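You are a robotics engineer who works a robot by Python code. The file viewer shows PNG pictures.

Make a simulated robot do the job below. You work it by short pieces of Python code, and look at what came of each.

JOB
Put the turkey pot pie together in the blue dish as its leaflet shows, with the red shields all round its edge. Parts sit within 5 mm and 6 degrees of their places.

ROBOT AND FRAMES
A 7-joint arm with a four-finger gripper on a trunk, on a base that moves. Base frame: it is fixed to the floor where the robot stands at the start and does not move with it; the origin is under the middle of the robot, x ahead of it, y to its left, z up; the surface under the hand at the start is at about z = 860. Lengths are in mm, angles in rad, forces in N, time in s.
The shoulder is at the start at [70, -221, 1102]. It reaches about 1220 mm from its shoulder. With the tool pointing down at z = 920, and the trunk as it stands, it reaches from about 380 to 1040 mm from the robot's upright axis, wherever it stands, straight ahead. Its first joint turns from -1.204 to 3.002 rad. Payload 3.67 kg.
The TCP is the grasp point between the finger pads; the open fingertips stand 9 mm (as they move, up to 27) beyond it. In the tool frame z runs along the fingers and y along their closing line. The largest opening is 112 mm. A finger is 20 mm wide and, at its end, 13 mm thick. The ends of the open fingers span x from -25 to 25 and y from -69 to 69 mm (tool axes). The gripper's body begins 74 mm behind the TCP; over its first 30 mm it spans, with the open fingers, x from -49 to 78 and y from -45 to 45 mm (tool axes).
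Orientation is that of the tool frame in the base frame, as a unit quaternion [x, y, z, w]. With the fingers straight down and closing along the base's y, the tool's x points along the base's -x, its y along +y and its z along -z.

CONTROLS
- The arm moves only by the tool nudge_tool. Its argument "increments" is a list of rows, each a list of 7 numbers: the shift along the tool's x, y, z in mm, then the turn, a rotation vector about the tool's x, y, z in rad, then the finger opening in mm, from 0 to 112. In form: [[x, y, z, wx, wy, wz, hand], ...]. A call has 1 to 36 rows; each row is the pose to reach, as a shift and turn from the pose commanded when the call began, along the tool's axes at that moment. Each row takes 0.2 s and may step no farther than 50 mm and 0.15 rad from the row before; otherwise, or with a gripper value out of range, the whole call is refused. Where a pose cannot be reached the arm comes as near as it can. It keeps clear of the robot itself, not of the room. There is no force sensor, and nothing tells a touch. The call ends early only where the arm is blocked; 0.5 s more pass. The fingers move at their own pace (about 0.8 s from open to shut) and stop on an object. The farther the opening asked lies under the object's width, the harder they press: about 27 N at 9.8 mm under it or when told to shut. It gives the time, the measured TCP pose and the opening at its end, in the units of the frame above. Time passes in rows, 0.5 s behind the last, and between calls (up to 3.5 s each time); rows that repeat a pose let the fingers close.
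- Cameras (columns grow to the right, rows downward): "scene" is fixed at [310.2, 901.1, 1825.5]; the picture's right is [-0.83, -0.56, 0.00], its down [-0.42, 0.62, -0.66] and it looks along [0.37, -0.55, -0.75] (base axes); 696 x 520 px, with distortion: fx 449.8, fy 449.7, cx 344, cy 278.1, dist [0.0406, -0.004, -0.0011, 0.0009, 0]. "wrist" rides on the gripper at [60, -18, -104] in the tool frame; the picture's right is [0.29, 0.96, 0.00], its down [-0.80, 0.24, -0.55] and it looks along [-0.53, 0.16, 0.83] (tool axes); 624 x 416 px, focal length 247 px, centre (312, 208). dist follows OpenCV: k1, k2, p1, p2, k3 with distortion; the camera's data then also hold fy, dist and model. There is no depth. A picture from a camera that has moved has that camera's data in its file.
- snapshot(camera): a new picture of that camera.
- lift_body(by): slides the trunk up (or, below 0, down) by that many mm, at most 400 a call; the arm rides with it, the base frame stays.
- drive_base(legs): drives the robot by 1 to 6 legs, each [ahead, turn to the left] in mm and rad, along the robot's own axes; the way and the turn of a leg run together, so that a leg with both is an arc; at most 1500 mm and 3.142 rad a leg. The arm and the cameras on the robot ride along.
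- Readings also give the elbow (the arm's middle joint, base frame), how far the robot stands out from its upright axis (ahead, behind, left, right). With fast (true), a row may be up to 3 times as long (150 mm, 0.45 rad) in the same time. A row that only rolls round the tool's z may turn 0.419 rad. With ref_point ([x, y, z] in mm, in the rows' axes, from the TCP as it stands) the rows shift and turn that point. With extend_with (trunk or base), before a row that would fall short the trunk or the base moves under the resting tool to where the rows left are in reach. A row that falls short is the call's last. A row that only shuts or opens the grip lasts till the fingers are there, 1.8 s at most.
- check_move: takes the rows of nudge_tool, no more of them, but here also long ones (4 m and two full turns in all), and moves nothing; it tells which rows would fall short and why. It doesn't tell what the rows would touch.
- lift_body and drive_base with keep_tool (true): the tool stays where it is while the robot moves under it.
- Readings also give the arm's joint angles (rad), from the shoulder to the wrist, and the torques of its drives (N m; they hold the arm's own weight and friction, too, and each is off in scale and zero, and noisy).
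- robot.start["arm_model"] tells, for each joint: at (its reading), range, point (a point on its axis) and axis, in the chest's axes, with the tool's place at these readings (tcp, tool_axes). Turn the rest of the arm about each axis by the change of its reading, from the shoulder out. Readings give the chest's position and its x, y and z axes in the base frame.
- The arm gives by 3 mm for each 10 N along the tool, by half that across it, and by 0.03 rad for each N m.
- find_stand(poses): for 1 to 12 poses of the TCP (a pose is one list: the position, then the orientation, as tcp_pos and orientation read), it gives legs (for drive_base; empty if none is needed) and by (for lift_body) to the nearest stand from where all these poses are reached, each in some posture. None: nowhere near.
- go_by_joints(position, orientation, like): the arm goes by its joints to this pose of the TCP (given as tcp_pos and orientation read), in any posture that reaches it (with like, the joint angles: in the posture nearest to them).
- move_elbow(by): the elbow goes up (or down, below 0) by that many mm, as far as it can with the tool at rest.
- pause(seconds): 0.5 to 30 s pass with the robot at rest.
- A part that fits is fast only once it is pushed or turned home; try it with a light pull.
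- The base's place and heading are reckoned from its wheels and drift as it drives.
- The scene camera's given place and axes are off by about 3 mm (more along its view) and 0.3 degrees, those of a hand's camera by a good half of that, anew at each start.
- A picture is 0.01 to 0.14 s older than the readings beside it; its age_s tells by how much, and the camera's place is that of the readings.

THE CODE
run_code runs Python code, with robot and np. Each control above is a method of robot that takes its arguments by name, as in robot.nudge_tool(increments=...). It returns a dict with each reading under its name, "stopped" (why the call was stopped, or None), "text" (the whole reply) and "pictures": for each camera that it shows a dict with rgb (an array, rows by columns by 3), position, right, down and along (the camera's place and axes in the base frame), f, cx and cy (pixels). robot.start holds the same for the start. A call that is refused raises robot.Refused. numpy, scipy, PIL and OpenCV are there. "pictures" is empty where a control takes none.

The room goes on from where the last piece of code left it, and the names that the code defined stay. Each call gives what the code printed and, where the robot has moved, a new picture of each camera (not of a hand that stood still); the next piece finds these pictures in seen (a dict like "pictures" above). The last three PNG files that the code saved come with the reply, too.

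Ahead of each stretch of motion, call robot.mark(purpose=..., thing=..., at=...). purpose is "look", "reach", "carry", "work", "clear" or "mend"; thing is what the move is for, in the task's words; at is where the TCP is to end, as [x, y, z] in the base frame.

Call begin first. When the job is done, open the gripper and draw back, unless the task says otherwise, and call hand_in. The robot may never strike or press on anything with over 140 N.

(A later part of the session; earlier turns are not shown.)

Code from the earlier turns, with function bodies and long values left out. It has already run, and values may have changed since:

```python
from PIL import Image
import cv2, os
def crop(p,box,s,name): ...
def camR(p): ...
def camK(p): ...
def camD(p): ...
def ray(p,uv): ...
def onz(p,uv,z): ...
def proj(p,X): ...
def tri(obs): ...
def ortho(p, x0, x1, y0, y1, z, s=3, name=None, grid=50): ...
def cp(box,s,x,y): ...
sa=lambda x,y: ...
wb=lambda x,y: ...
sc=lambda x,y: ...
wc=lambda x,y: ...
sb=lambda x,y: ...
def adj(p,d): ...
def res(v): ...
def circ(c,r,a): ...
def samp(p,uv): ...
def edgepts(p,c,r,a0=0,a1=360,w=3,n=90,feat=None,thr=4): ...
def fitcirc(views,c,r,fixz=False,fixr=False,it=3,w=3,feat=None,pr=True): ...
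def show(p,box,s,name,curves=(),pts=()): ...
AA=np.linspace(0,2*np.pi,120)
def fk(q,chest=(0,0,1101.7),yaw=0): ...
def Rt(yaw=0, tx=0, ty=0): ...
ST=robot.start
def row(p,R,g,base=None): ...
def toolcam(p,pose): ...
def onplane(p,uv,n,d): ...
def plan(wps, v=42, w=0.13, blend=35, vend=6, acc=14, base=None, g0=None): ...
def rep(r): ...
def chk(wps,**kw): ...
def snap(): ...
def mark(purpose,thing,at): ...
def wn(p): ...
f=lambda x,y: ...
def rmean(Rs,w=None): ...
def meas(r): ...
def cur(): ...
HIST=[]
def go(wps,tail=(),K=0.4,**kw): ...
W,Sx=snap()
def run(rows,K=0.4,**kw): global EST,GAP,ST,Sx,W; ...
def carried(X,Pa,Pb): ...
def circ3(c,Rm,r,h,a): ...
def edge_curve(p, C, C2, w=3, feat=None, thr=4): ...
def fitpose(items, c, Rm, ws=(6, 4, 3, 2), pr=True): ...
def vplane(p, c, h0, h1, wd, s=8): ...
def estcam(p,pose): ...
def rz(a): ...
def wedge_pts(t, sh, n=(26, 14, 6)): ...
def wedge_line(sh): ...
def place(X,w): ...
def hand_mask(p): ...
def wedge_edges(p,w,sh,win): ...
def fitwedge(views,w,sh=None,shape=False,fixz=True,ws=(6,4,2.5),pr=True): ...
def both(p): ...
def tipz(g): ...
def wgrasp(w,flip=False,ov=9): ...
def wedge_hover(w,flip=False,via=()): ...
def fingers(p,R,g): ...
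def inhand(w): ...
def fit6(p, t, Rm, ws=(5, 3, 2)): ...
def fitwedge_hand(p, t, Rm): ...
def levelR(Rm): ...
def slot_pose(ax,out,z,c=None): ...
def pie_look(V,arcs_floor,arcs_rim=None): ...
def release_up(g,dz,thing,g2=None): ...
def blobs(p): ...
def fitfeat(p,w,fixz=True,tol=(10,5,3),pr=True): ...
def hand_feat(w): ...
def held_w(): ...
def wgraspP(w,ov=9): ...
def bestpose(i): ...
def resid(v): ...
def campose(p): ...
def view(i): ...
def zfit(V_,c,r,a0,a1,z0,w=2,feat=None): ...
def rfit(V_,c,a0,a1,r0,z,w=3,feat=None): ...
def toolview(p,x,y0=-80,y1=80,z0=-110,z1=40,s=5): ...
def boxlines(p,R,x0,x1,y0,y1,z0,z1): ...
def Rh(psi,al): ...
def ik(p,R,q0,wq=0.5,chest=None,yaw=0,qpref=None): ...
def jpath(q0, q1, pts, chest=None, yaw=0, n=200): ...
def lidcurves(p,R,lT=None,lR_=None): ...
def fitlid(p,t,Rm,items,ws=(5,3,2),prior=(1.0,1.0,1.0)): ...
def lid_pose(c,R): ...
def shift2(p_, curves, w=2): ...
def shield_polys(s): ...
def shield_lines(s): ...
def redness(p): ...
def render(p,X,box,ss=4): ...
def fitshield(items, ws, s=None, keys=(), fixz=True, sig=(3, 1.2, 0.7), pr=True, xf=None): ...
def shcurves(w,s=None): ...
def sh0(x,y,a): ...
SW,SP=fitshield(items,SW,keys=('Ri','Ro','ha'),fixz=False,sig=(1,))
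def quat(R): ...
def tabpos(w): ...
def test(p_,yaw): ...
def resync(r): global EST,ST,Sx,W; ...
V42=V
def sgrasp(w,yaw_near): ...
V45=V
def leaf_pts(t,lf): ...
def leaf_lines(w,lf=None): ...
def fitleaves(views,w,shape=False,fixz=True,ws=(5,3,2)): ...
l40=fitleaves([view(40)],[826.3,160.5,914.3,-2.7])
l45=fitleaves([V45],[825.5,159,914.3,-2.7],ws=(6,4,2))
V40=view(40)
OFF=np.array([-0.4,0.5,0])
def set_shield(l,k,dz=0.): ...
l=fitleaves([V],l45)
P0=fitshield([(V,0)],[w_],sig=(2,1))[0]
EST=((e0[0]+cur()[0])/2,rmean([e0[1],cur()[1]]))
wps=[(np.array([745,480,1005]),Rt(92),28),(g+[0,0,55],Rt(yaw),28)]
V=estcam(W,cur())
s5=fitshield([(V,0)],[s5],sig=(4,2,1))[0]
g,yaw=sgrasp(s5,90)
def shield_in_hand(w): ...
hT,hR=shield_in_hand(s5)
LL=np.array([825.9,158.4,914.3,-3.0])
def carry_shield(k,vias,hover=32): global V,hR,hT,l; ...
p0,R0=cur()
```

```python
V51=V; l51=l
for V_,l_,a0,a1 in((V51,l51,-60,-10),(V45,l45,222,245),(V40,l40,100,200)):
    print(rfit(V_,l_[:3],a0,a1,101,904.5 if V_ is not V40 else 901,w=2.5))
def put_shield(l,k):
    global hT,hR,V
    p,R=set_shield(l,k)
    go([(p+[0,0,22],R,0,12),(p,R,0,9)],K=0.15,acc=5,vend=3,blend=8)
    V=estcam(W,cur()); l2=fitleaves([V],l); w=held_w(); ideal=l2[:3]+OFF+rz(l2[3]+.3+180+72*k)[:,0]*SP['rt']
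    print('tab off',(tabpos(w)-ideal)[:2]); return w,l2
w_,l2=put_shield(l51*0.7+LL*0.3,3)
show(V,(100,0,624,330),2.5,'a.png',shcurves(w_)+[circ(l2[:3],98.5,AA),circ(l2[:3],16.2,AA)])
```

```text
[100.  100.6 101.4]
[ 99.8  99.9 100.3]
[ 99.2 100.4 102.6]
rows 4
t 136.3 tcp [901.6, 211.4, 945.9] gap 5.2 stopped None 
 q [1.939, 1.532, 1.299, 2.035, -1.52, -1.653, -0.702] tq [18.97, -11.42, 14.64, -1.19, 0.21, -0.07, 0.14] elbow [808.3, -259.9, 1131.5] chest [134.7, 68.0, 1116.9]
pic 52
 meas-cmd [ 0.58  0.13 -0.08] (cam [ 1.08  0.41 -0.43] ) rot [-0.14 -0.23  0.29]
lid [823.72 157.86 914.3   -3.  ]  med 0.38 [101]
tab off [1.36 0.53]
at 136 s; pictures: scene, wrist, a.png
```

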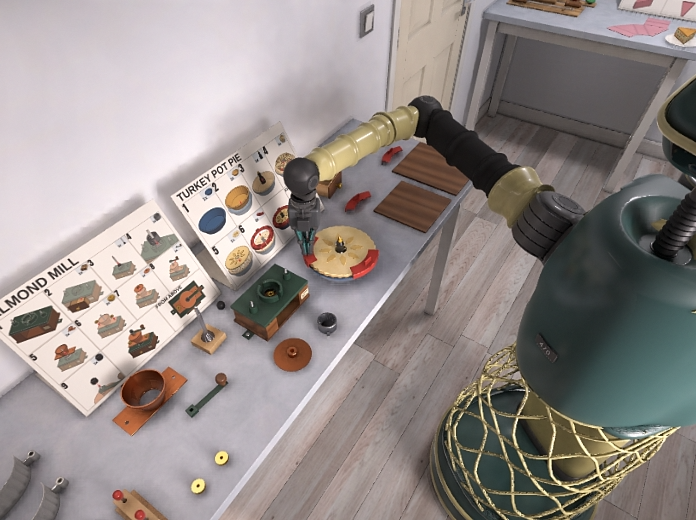

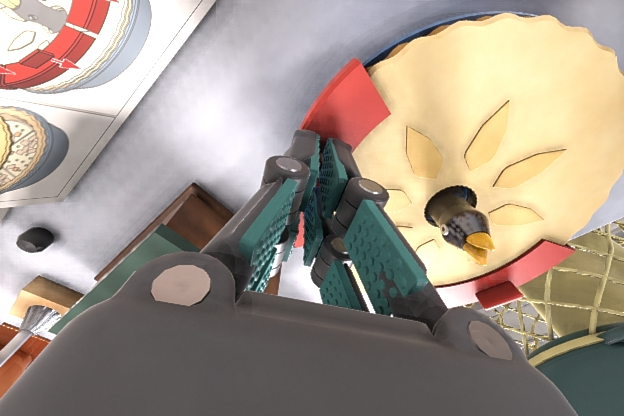

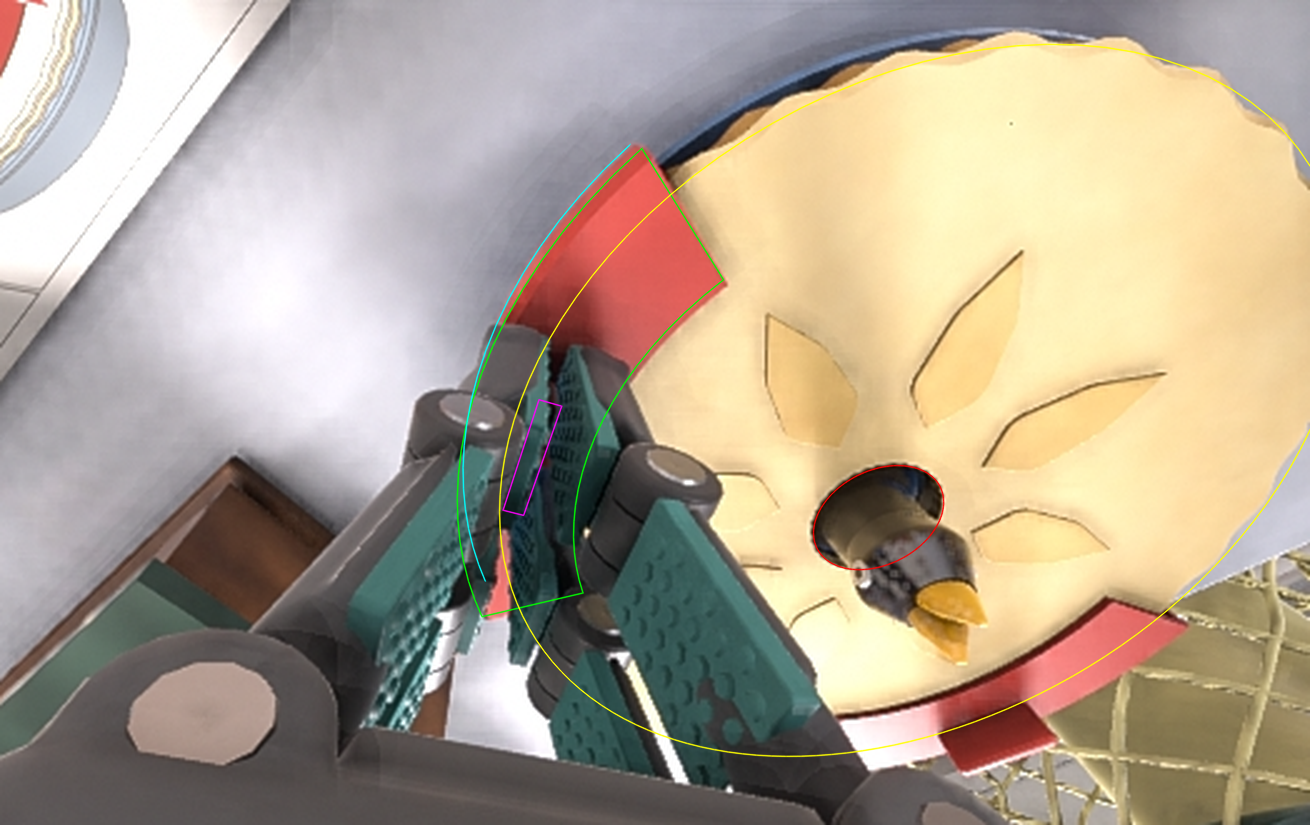

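```python
PL={}
def check_placed(w,k):
    global V
    V=estcam(W,cur()); l=fitleaves([V],LL,ws=(6,4,2)); w=np.array(w); w[2]=916.7; P=fitshield([(V,0)],[w],sig=(2,1))[0]; PL[k]=(P,l,V)
    ax=l[3]+.3+180+72*k; d=rz(ax).T@(tabpos(P)-(l[:3]+OFF+rz(ax)[:,0]*SP['rt']))
    print('radial, tangential off',d[:2],'angle off %.1f'%((P[3]-ax+180)%360-180))
    show(V,(0,0,624,330),2.2,'b.png',shcurves(P)+[circ(l[:3],98.5,AA)])
def reach_shield(w,yaw_near,vias):
    global V
    g,yaw=sgrasp(w,yaw_near); mark('reach','red shield',g)
    wps=vias+[(g+[0,0,55],Rt(yaw),28)]
    t=robot.check_move(increments=plan(wps+[(g,Rt(yaw),22)],blend=70))['text']; print(t)
    if not t.startswith('every'): return w
    go(wps,K=0.25,blend=70)
    V=estcam(W,cur()); w=fitshield([(V,0)],[w],sig=(4,2,1))[0]
    g,yaw=sgrasp(w,yaw_near)
    show(V,(100,0,460,280),3,'a.png',shcurves(w)+fingers(g,Rt(yaw),22)); return w
release_up(22,42,'red shield',28)
check_placed(w_,3)
s1=reach_shield(SW[0]+[-0.5,-2,-0.3,0],82,[(np.array([922,40,990]),Rt(100),28)])
```

```text
t 138.3 tcp [902.4, 211.4, 988.4] gap 27.5 stopped None 
 q [1.991, 1.524, 1.328, 2.023, -1.477, -1.721, -0.7] tq [19.35, -13.21, 15.01, -1.28, 0.1, -0.14, 0.14] elbow [810.2, -254.5, 1134.6] chest [134.6, 67.9, 1116.9]
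pic 53
 meas-cmd [ 0.49  0.37 -0.24] (cam [ 0.19  0.9  -1.27] ) rot [ 0.02 -0.01  0.1 ]
lid [824.27 157.82 914.3   -3.08]  med 0.28 [96]
shield [823.61 158.32 916.7   33.01] tab [901.51 208.94 916.7 ]
radial, tangential off [-0.22 -0.19] angle off -0.2
every row is in reach
rows 10
t 141.3 tcp [934.0, -97.9, 959.8] gap 27.5 stopped None 
 q [1.775, 2.061, 1.588, 2.049, -1.571, -1.791, -0.499] tq [-1.19, -7.42, 14.25, -0.04, 0.13, -0.07, 0.13] elbow [623.6, -447.1, 1081.8] chest [140.5, 64.9, 1123.3]
pic 54
 meas-cmd [-1.31  0.31  0.97] (cam [-1.37  1.11  1.4 ] ) rot [ 0.15 -0.   -0.03]
shield [844.28 -84.55 874.76  -7.95] tab [936.29 -97.4  874.76]
at 141 s; pictures: scene, wrist, b.png, a.png
```

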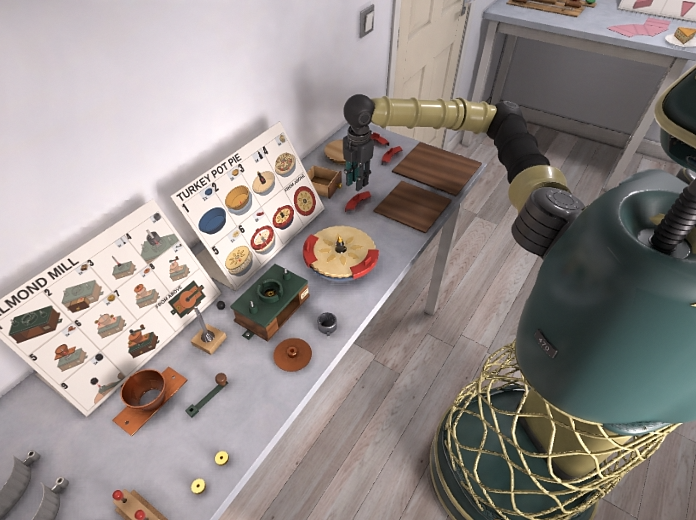

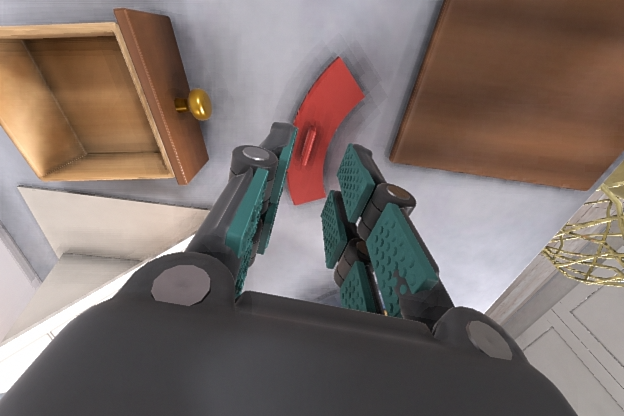

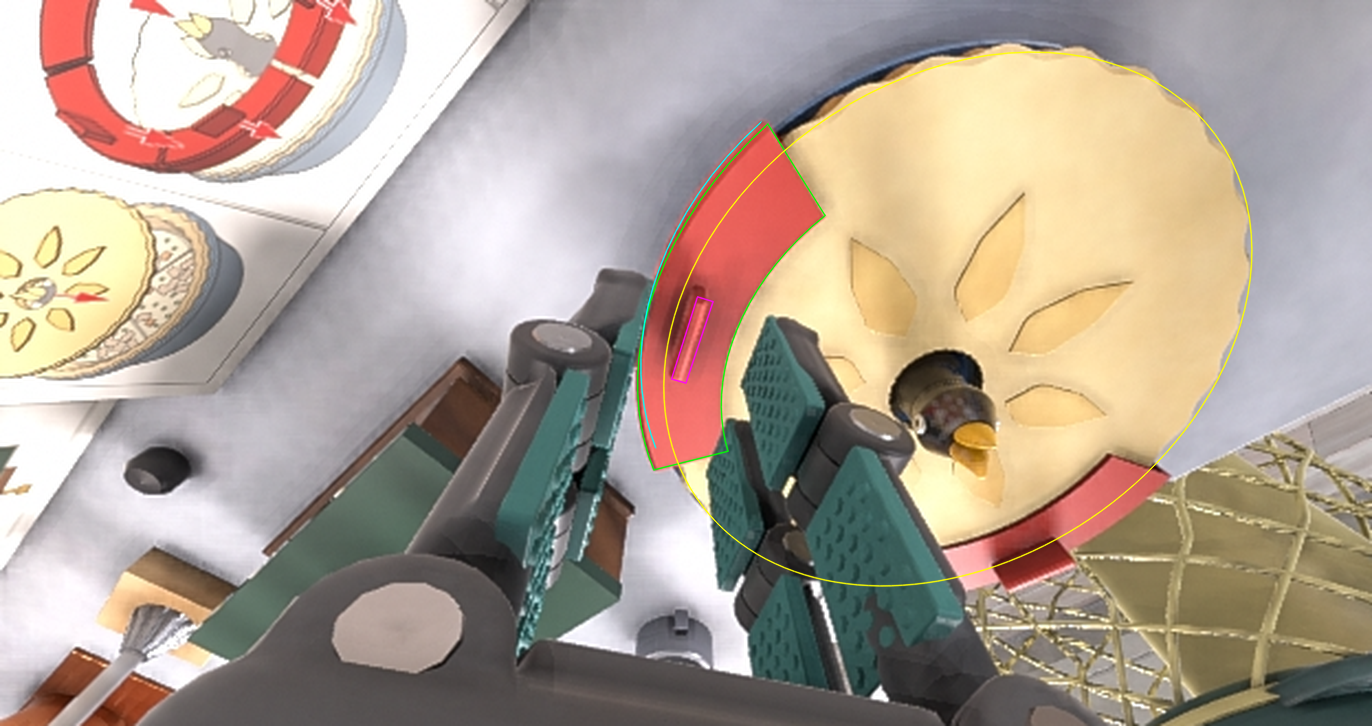

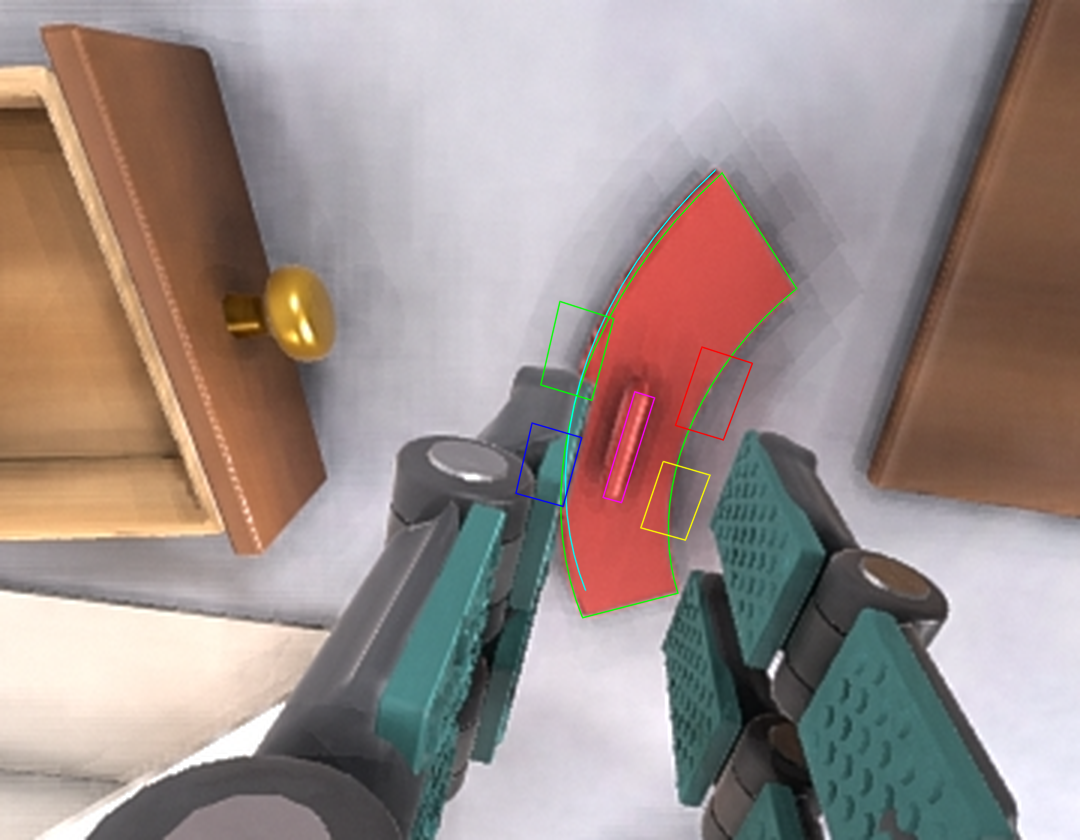

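```python
def pick_shield(w,yaw_near):
    global hT,hR
    g,yaw=sgrasp(w,yaw_near)
    go([(g,Rt(yaw),20,18)],tail=[0],K=0.15,vend=4)
    assert 1.5<ST['finger_gap']<7
    hT,hR=shield_in_hand(w)
LL=np.array([825.0,158.2,914.3,-3.0])
pick_shield(s1,82)
p0,R0=cur()
carry_shield(2,lambda p,R:[(p0+[0,5,80],R0,0,25),(p+[3,-30,6],R,0)])
```

```text
rows 5
t 143.2 tcp [937.0, -97.8, 904.0] gap 5.2 stopped None 
 q [1.752, 2.075, 1.489, 2.051, -1.62, -1.682, -0.503] tq [-0.73, -5.72, 15.07, 1.07, 0.1, -0.24, 0.18] elbow [616.2, -452.5, 1081.5] chest [141.3, 64.4, 1123.7]
pic 55
 meas-cmd [ 0.36 -0.4  -0.14] (cam [-0.   -0.4  -0.02] ) rot [-0.12  0.3  -0.16]
shield [  0.89  95.06 -29.55 -89.54] tab [  1.64   2.17 -29.55]
11 every row is in reach
rows 11
t 146.5 tcp [898.7, 97.5, 977.4] gap 5.2 stopped None 
 q [1.754, 1.754, 1.578, 2.114, -1.504, -1.751, 0.419] tq [11.16, -5.84, 14.5, -1.03, 0.15, -0.23, 0.15] elbow [744.6, -350.1, 1111.6] chest [135.2, 70.5, 1123.0]
pic 56
 meas-cmd [-0.04 -0.73 -0.41] (cam [-0.69 -1.25 -0.37] ) rot [-0.09  0.02  0.03]
shield [  2.12  93.72 -29.55 -90.33] tab [  1.59   0.82 -29.55]
lid [825.32 159.29 914.3   -3.11]  med 0.37 [110]
at 147 s; pictures: scene, wrist, a.png
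```

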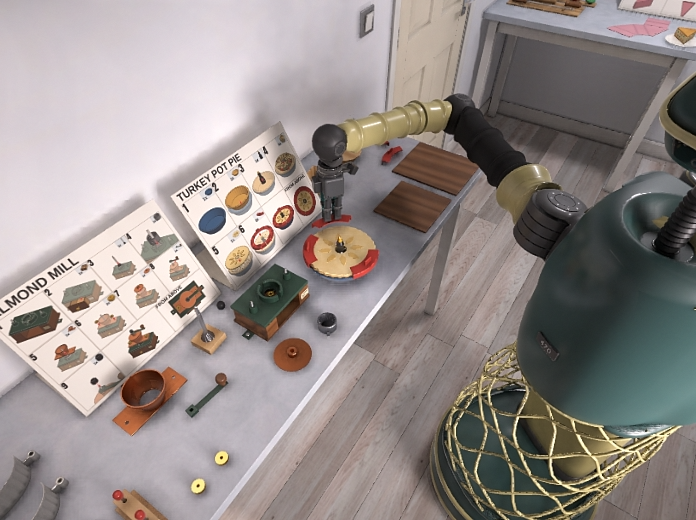

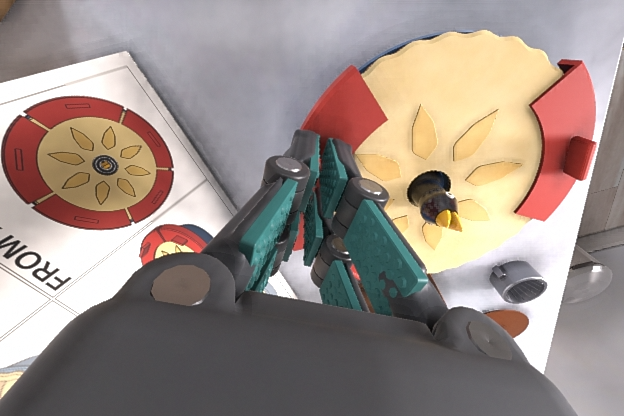

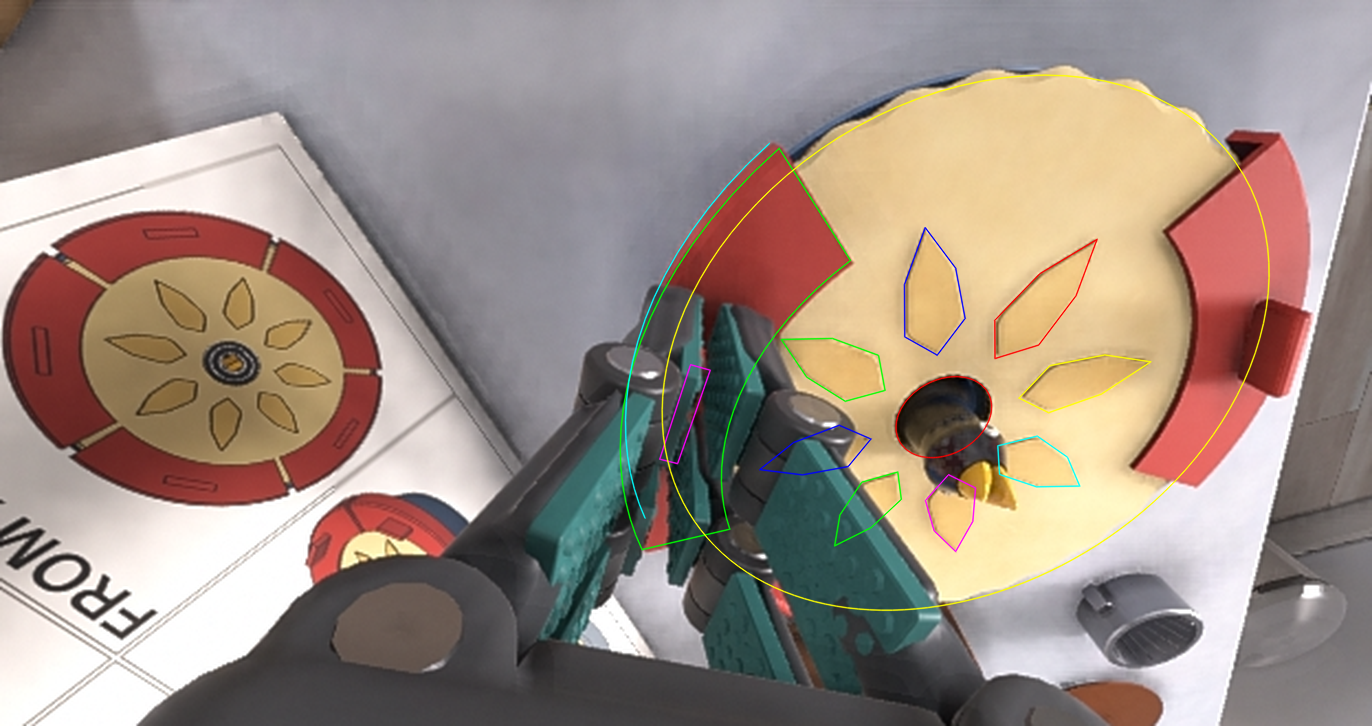

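```python
l56=l; V56=V
tips=np.array([[104,340],[155,281],[246,278],[311,320],[330,381],[298,433],[219,449],[137,414]])
uv=(tips/2.2-0.5).astype(np.float32); an=np.radians(np.arange(8)*45.)
Hm,_=cv2.findHomography(np.float32(np.c_[66*np.cos(an),66*np.sin(an)]),uv)
A_=np.array([[.25,0,-125],[0,.25,-125],[0,0,1]]); im=cv2.warpPerspective(V['rgb'],Hm@A_,(1000,1000),flags=cv2.INTER_CUBIC|cv2.WARP_INVERSE_MAP)
for r_ in(SP['Ri'],SP['rt'],SP['Ro']): cv2.circle(im,(500,500),int(r_*4),(0,255,0),1,cv2.LINE_AA)
Image.fromarray(im).save('c.png')
w_,l2=put_shield(l56*0.8+LL*0.2,2)
show(V,(100,0,624,330),2.5,'a.png',shcurves(w_)+[circ(l2[:3],98.5,AA),circ(l2[:3],16.2,AA)])
```

```text
rows 4
t 147.8 tcp [896.6, 98.4, 946.7] gap 5.2 stopped None 
 q [1.731, 1.759, 1.531, 2.124, -1.538, -1.688, 0.421] tq [11.13, -4.85, 14.73, -0.21, 0.21, -0.24, 0.15] elbow [741.2, -352.4, 1113.0] chest [134.8, 70.9, 1122.9]
pic 57
 meas-cmd [ 0.27 -0.47  0.51] (cam [0.54 0.55 0.17] ) rot [-0.09 -0.03  0.19]
lid [825.23 158.84 914.3   -3.23]  med 0.37 [99]
tab off [0.22 0.34]
at 148 s; pictures: scene, wrist, c.png, a.png
```

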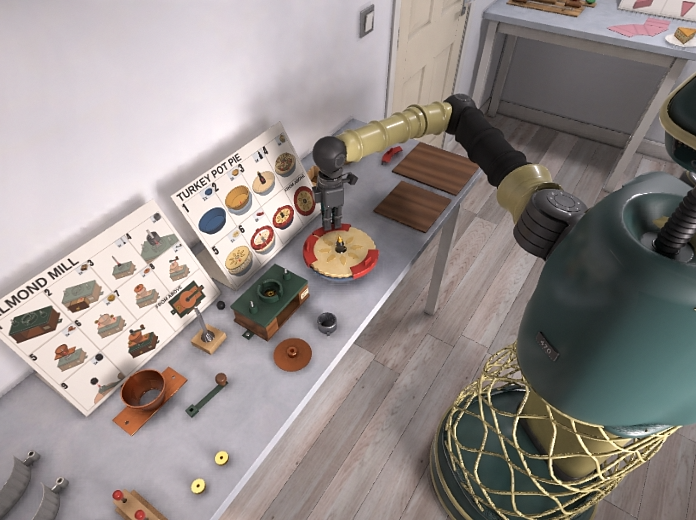

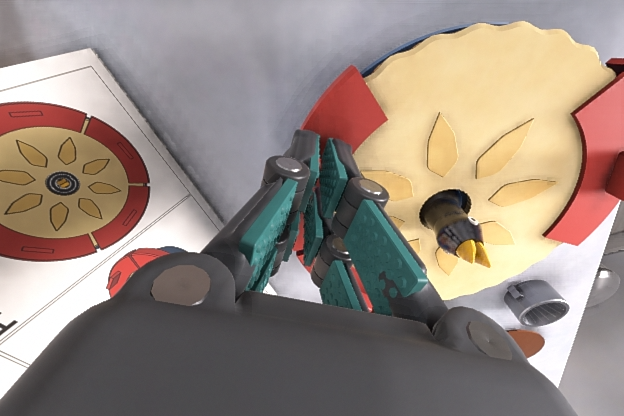

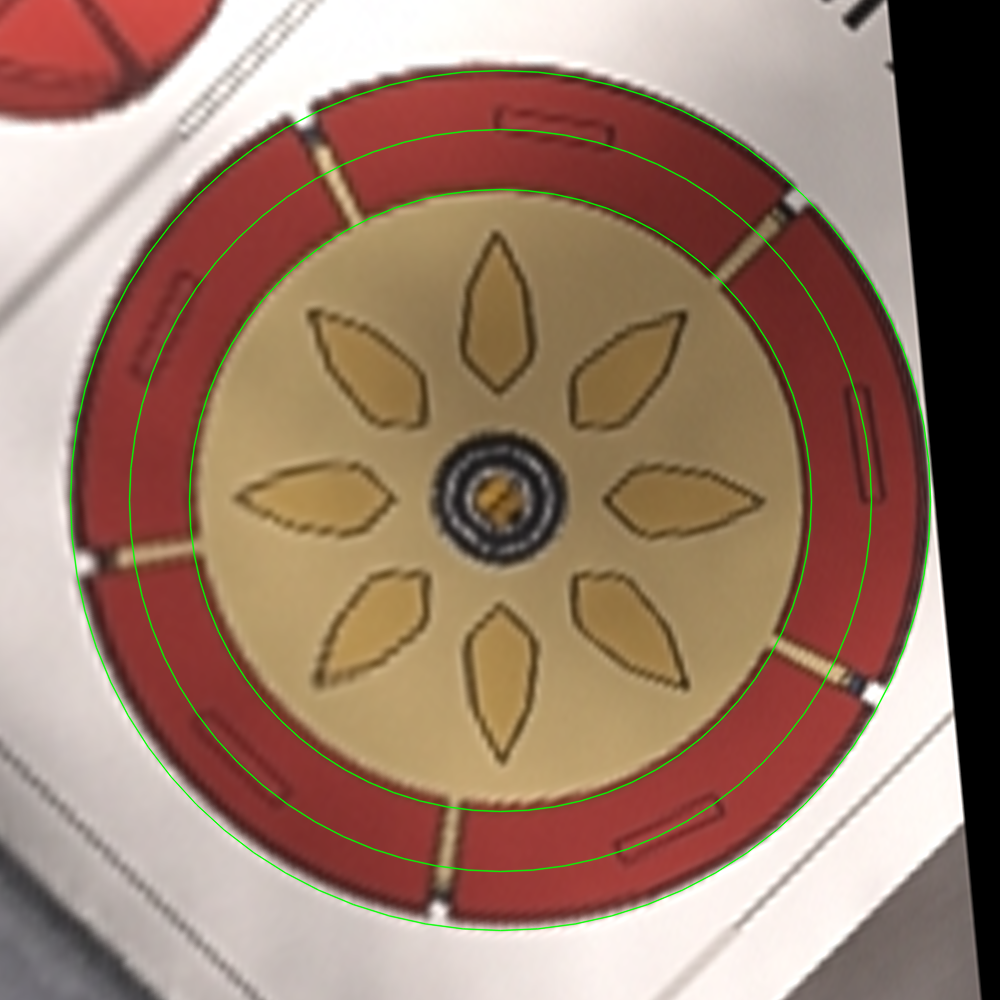

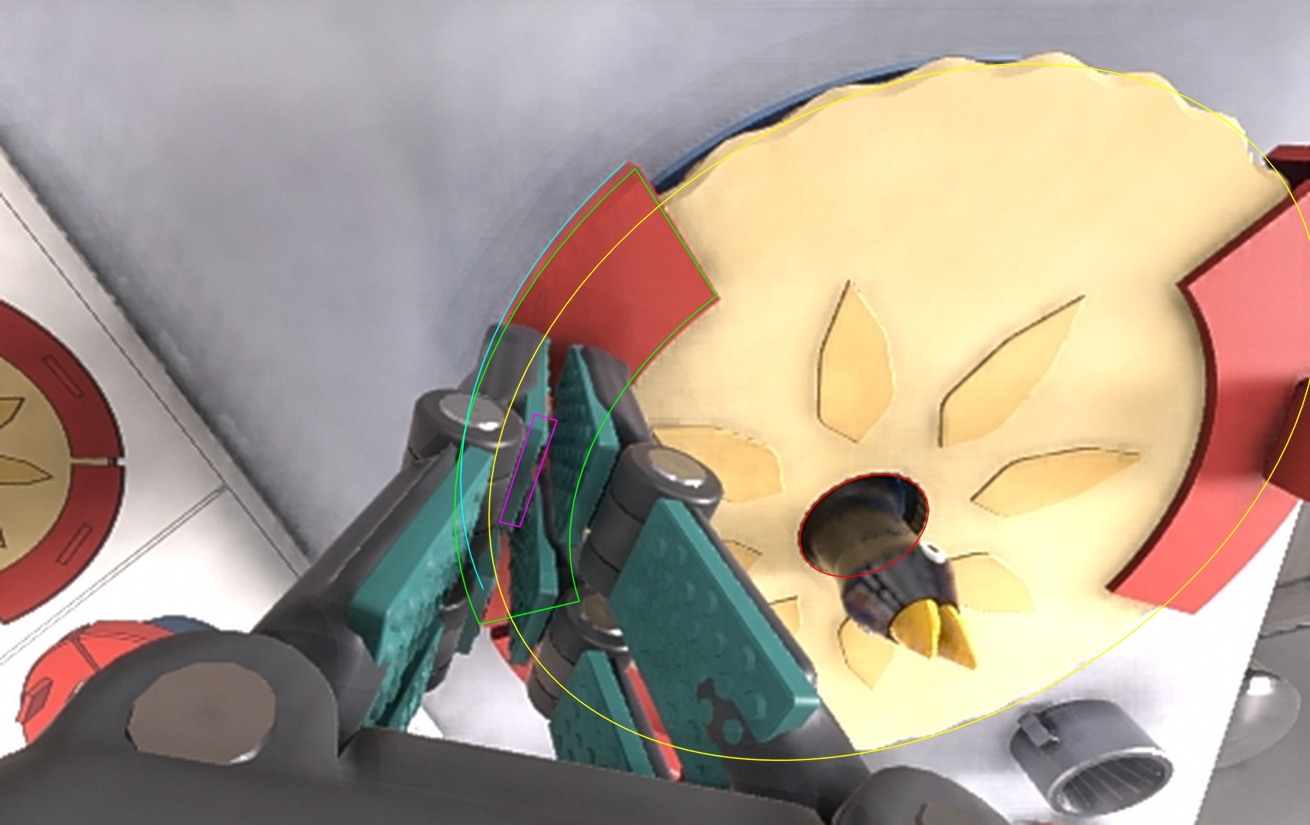

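```python
release_up(22,42,'red shield',28)
check_placed(w_,2)
s3=reach_shield(SW[2]+[0,-2,-0.3,0],1,[(np.array([975,-170,992]),Rt(27),28)])
```

```text
t 149.6 tcp [897.0, 98.8, 987.1] gap 28.0 stopped None 
 q [1.775, 1.749, 1.581, 2.112, -1.492, -1.77, 0.424] tq [10.67, -6.59, 14.18, -1.39, 0.1, -0.18, 0.16] elbow [745.2, -347.7, 1112.4] chest [134.7, 70.8, 1122.9]
pic 58
 meas-cmd [ 0.36 -1.09 -0.53] (cam [ 0.37 -1.17 -0.24] ) rot [0.11 0.04 0.21]
lid [826.16 159.13 914.3   -3.3 ]  med 0.39 [85]
shield [824.74 160.06 916.7  -38.71] tab [897.22 101.96 916.7 ]
radial, tangential off [-1.07  0.14] angle off 0.3
every row is in reach
rows 16
t 153.9 tcp [1072.3, -449.8, 962.0] gap 27.7 stopped None 
 q [1.651, 2.161, 1.754, 1.412, -1.688, -1.785, 0.173] tq [-9.95, -2.64, 14.95, 2.18, 0.19, -0.11, 0.18] elbow [571.9, -475.2, 1105.3] chest [165.5, 48.2, 1121.0]
pic 59
 meas-cmd [-1.61  0.06  2.81] (cam [-1.88  0.38  2.89] ) rot [-0.24 -0.17 -0.07]
shield [1072.31 -356.56  874.76  -89.48] tab [1073.16 -449.46  874.76]
at 154 s; pictures: scene, wrist, b.png, a.png
```

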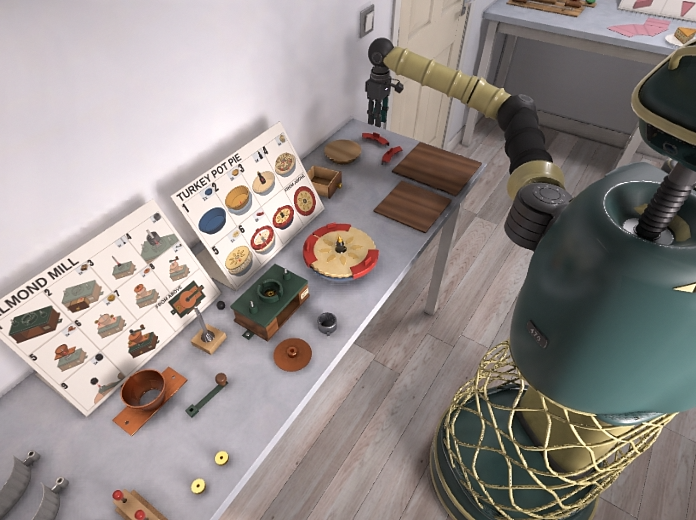

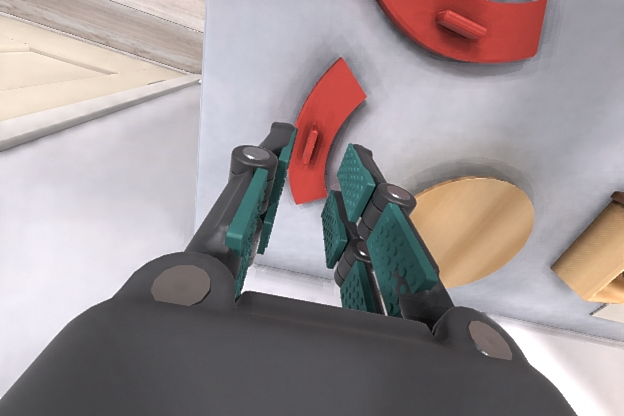

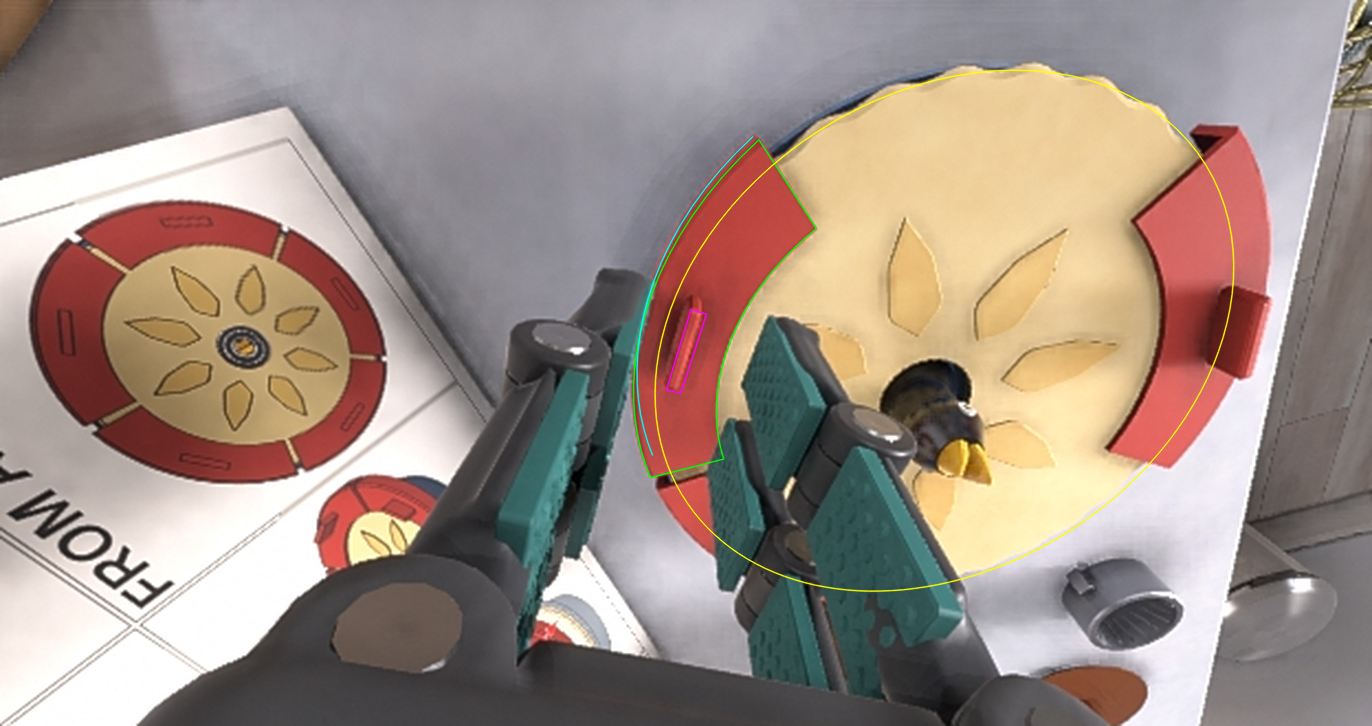

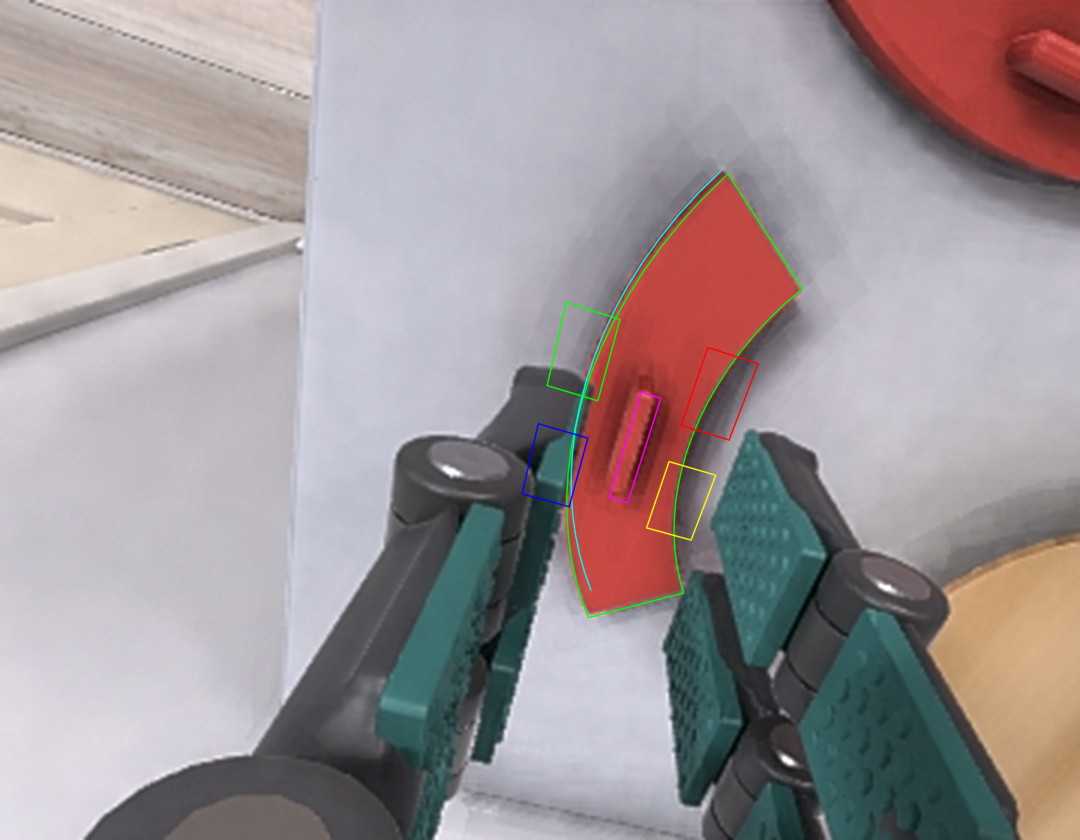

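```python
m=W['pose']; EST=(0.2*EST[0]+0.8*m[0],rmean([EST[1],m[1]],[.6,.4]))
V=estcam(W,cur()); s3=fitshield([(V,0)],[s3],sig=(2,1))[0]; fitshield([(V,0)],[s3],fixz=False,sig=(1,))
s2=fitshield([(V,0)],[SW[1]+[0,-2,-0.3,0]],sig=(3,1))[0]
LL=np.array([825.3,158.6,914.3,-3.1])
pick_shield(s3,1)
p0,R0=cur()
carry_shield(1,lambda p,R:[(p0+[-4,4,75],R0,0,25),(p+[20,-50,8],R,0)])
```

```text
shield [1071.73 -356.49  874.76  -89.54] tab [1072.47 -449.39  874.76]
shield [1071.64 -356.54  875.32  -89.53] tab [1072.4  -449.44  875.32]
shield [ 882.17 -383.08  874.76   -1.93] tab [ 975.02 -386.21  874.76]
rows 5
t 156.3 tcp [1071.8, -450.6, 904.1] gap 5.3 stopped None 
 q [1.662, 2.173, 1.648, 1.415, -1.672, -1.693, 0.178] tq [-10.58, -3.4, 14.65, 1.49, 0.18, 0.03, 0.1] elbow [566.0, -480.0, 1091.4] chest [165.5, 47.7, 1116.2]
pic 60
 meas-cmd [-0.45  0.28 -0.2 ] (cam [-0.23  1.77 -0.24] ) rot [-0.15  0.19 -0.19]
shield [  1.6   93.2  -29.43 -90.77] tab [  0.35   0.31 -29.43]
21 every row is in reach
rows 21
t 161.7 tcp [791.7, 69.5, 977.6] gap 5.3 stopped None 
 q [1.569, 1.878, 1.798, 2.358, -1.408, -1.723, 1.81] tq [5.06, 0.47, 12.26, -2.31, 0.03, -0.22, 0.21] elbow [695.6, -393.2, 1119.9] chest [134.6, 68.9, 1109.2]
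pic 61
 meas-cmd [ 0.64 -0.59  0.69] (cam [0.56 0.15 1.52] ) rot [ 0.49  0.08 -0.07]
shield [  0.9   93.55 -29.43 -90.37] tab [  0.31   0.65 -29.43]
lid [825.31 158.12 914.3   -3.02]  med 0.37 [109]
at 162 s; pictures: scene, wrist, a.png
```

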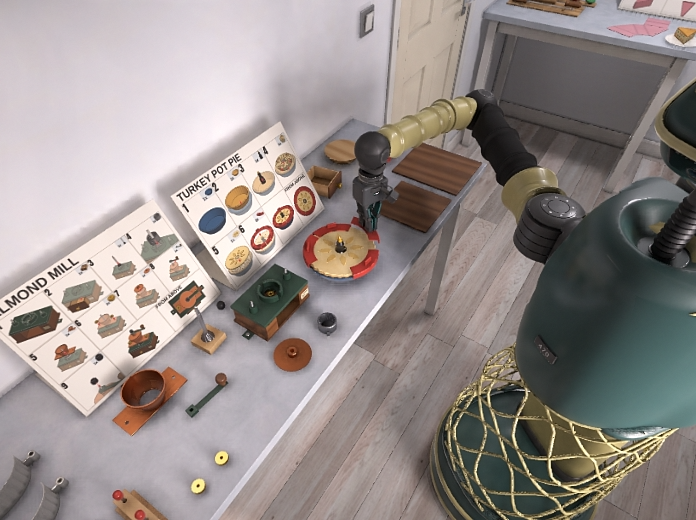

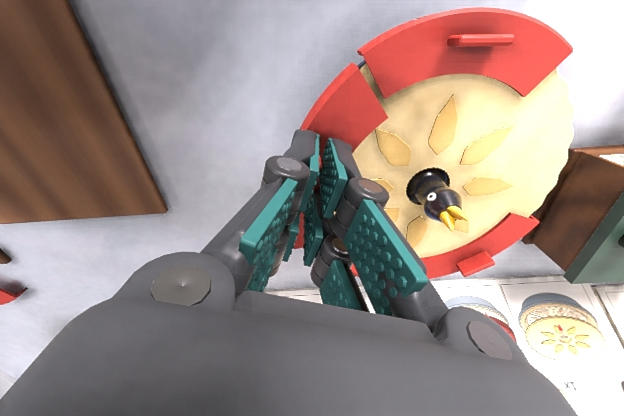

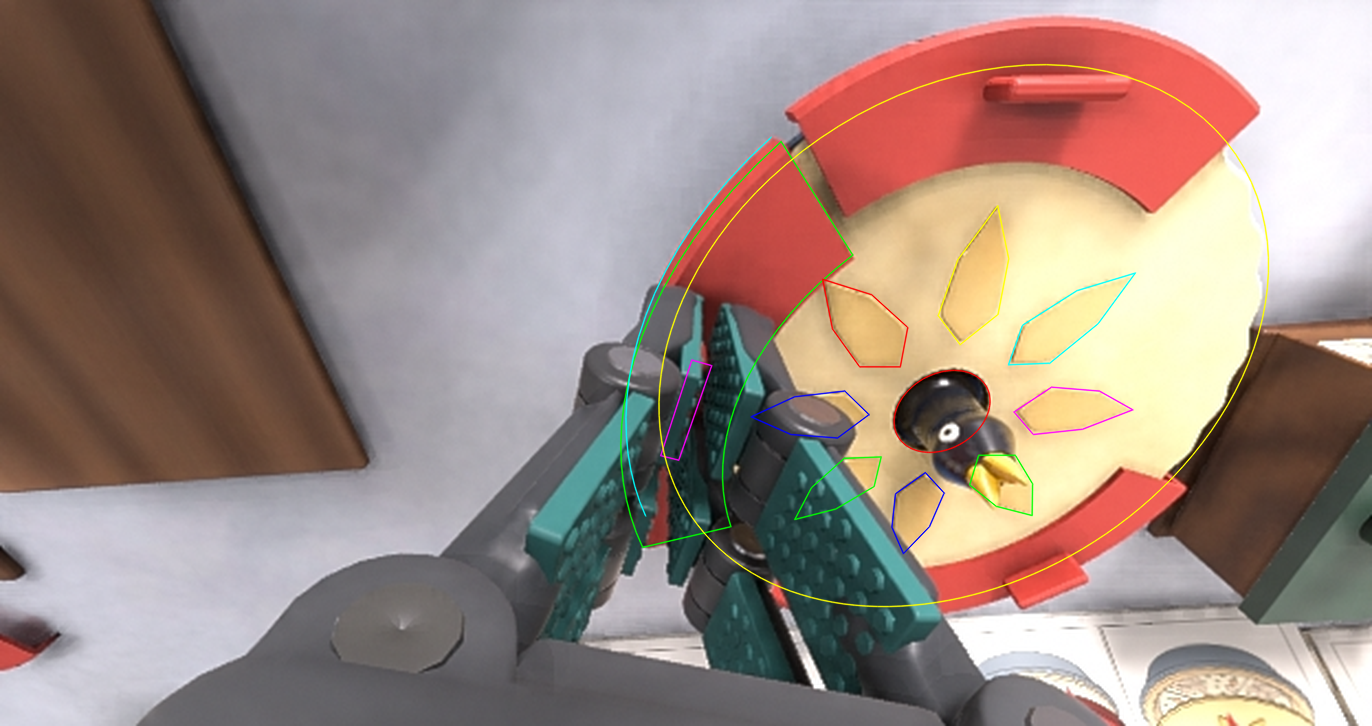

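```python
l61=l; a_=fitshield([(V,0)],[PL[0][0]],sig=(2,1),fixz=False)
w_,l2=put_shield(l61*0.8+LL*0.2,1)
tab=tabpos(w_)-(l2[:3]+OFF+rz(l2[3]+.3+252)[:,0]*SP['rt'])
show(V,(100,0,624,330),2.5,'c.png',shcurves(w_)+[circ(l2[:3],98.5,AA),circ(l2[:3],16.2,AA)])
if np.abs(tab[:2]).max()<2.2 and abs(HIST[-1][2][2]-HIST[-1][0][2])<2.5:
    release_up(22,42,'red shield',28)
    check_placed(w_,1)
    s2=reach_shield(s2,-92,[(np.array([885,-160,992]),Rt(-57),28)])
```

```text
Traceback (most recent call last):
  File "code86", line 2, in <module>
    l61=l; a_=fitshield([(V,0)],[PL[0][0]],sig=(2,1),fixz=False)
                                 ~~^^^
KeyError: 0
at 162 s; pictures: none, as the robot has not moved
```

```python
a_=fitshield([(V,0)],[P0],sig=(2,1),fixz=False)
w_,l2=put_shield(l61*0.8+LL*0.2,1)
tab=tabpos(w_)-(l2[:3]+OFF+rz(l2[3]+.3+252)[:,0]*SP['rt'])
show(V,(100,0,624,330),2.5,'c.png',shcurves(w_)+[circ(l2[:3],98.5,AA),circ(l2[:3],16.2,AA)])
if np.abs(tab[:2]).max()<2.2 and abs(HIST[-1][2][2]-HIST[-1][0][2])<2.5:
    release_up(22,42,'red shield',28)
    check_placed(w_,1)
    s2=reach_shield(s2,-92,[(np.array([885,-160,992]),Rt(-57),28)])
```

```text
shield [825.82 157.61 916.35 176.28] tab [733.12 163.64 916.35]
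rows 4
t 162.8 tcp [791.8, 71.6, 947.1] gap 5.3 stopped None 
 q [1.543, 1.881, 1.738, 2.368, -1.464, -1.663, 1.806] tq [4.89, 1.29, 11.71, -2.05, 0.16, 0.04, 0.14] elbow [696.3, -400.0, 1121.6] chest [134.6, 69.0, 1109.3]
pic 62
 meas-cmd [0.45 0.13 1.24] (cam [0.71 0.3  1.11] ) rot [ 0.02 -0.12 -0.07]
lid [825.61 158.02 914.3   -3.03]  med 0.36 [103]
tab off [-0.23  0.21]
t 164.8 tcp [792.2, 70.6, 988.0] gap 27.9 stopped None 
 q [1.587, 1.864, 1.806, 2.353, -1.396, -1.752, 1.815] tq [5.94, 0.81, 12.2, -2.98, 0.22, -0.22, 0.2] elbow [698.7, -388.5, 1116.5] chest [134.9, 69.3, 1109.2]
pic 63
 meas-cmd [ 0.   -0.66 -0.31] (cam [-0.51 -0.26 -0.7 ] ) rot [-0.04 -0.09 -0.01]
lid [825.93 158.49 914.3   -3.17]  med 0.39 [96]
shield [ 825.39  158.88  916.7  -111.08] tab [791.97  72.2  916.7 ]
radial, tangential off [ 0.16 -0.44] angle off -0.2
every row is in reach
rows 14
t 168.7 tcp [972.7, -384.9, 962.4] gap 27.9 stopped None 
 q [1.541, 2.314, 1.747, 1.721, -1.552, -1.714, 1.963] tq [-13.08, 2.46, 15.85, -0.1, 0.23, -0.09, 0.13] elbow [496.7, -502.1, 1125.9] chest [150.9, 56.9, 1112.1]
pic 64
 meas-cmd [-2.13  1.97  3.  ] (cam [-1.94  2.64  2.87] ) rot [-0.47  0.03 -0.09]
shield [ 883.09 -382.75  874.76   -2.94] tab [ 975.86 -387.52  874.76]
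at 169 s; pictures: scene, wrist, c.png, b.png, a.png
```

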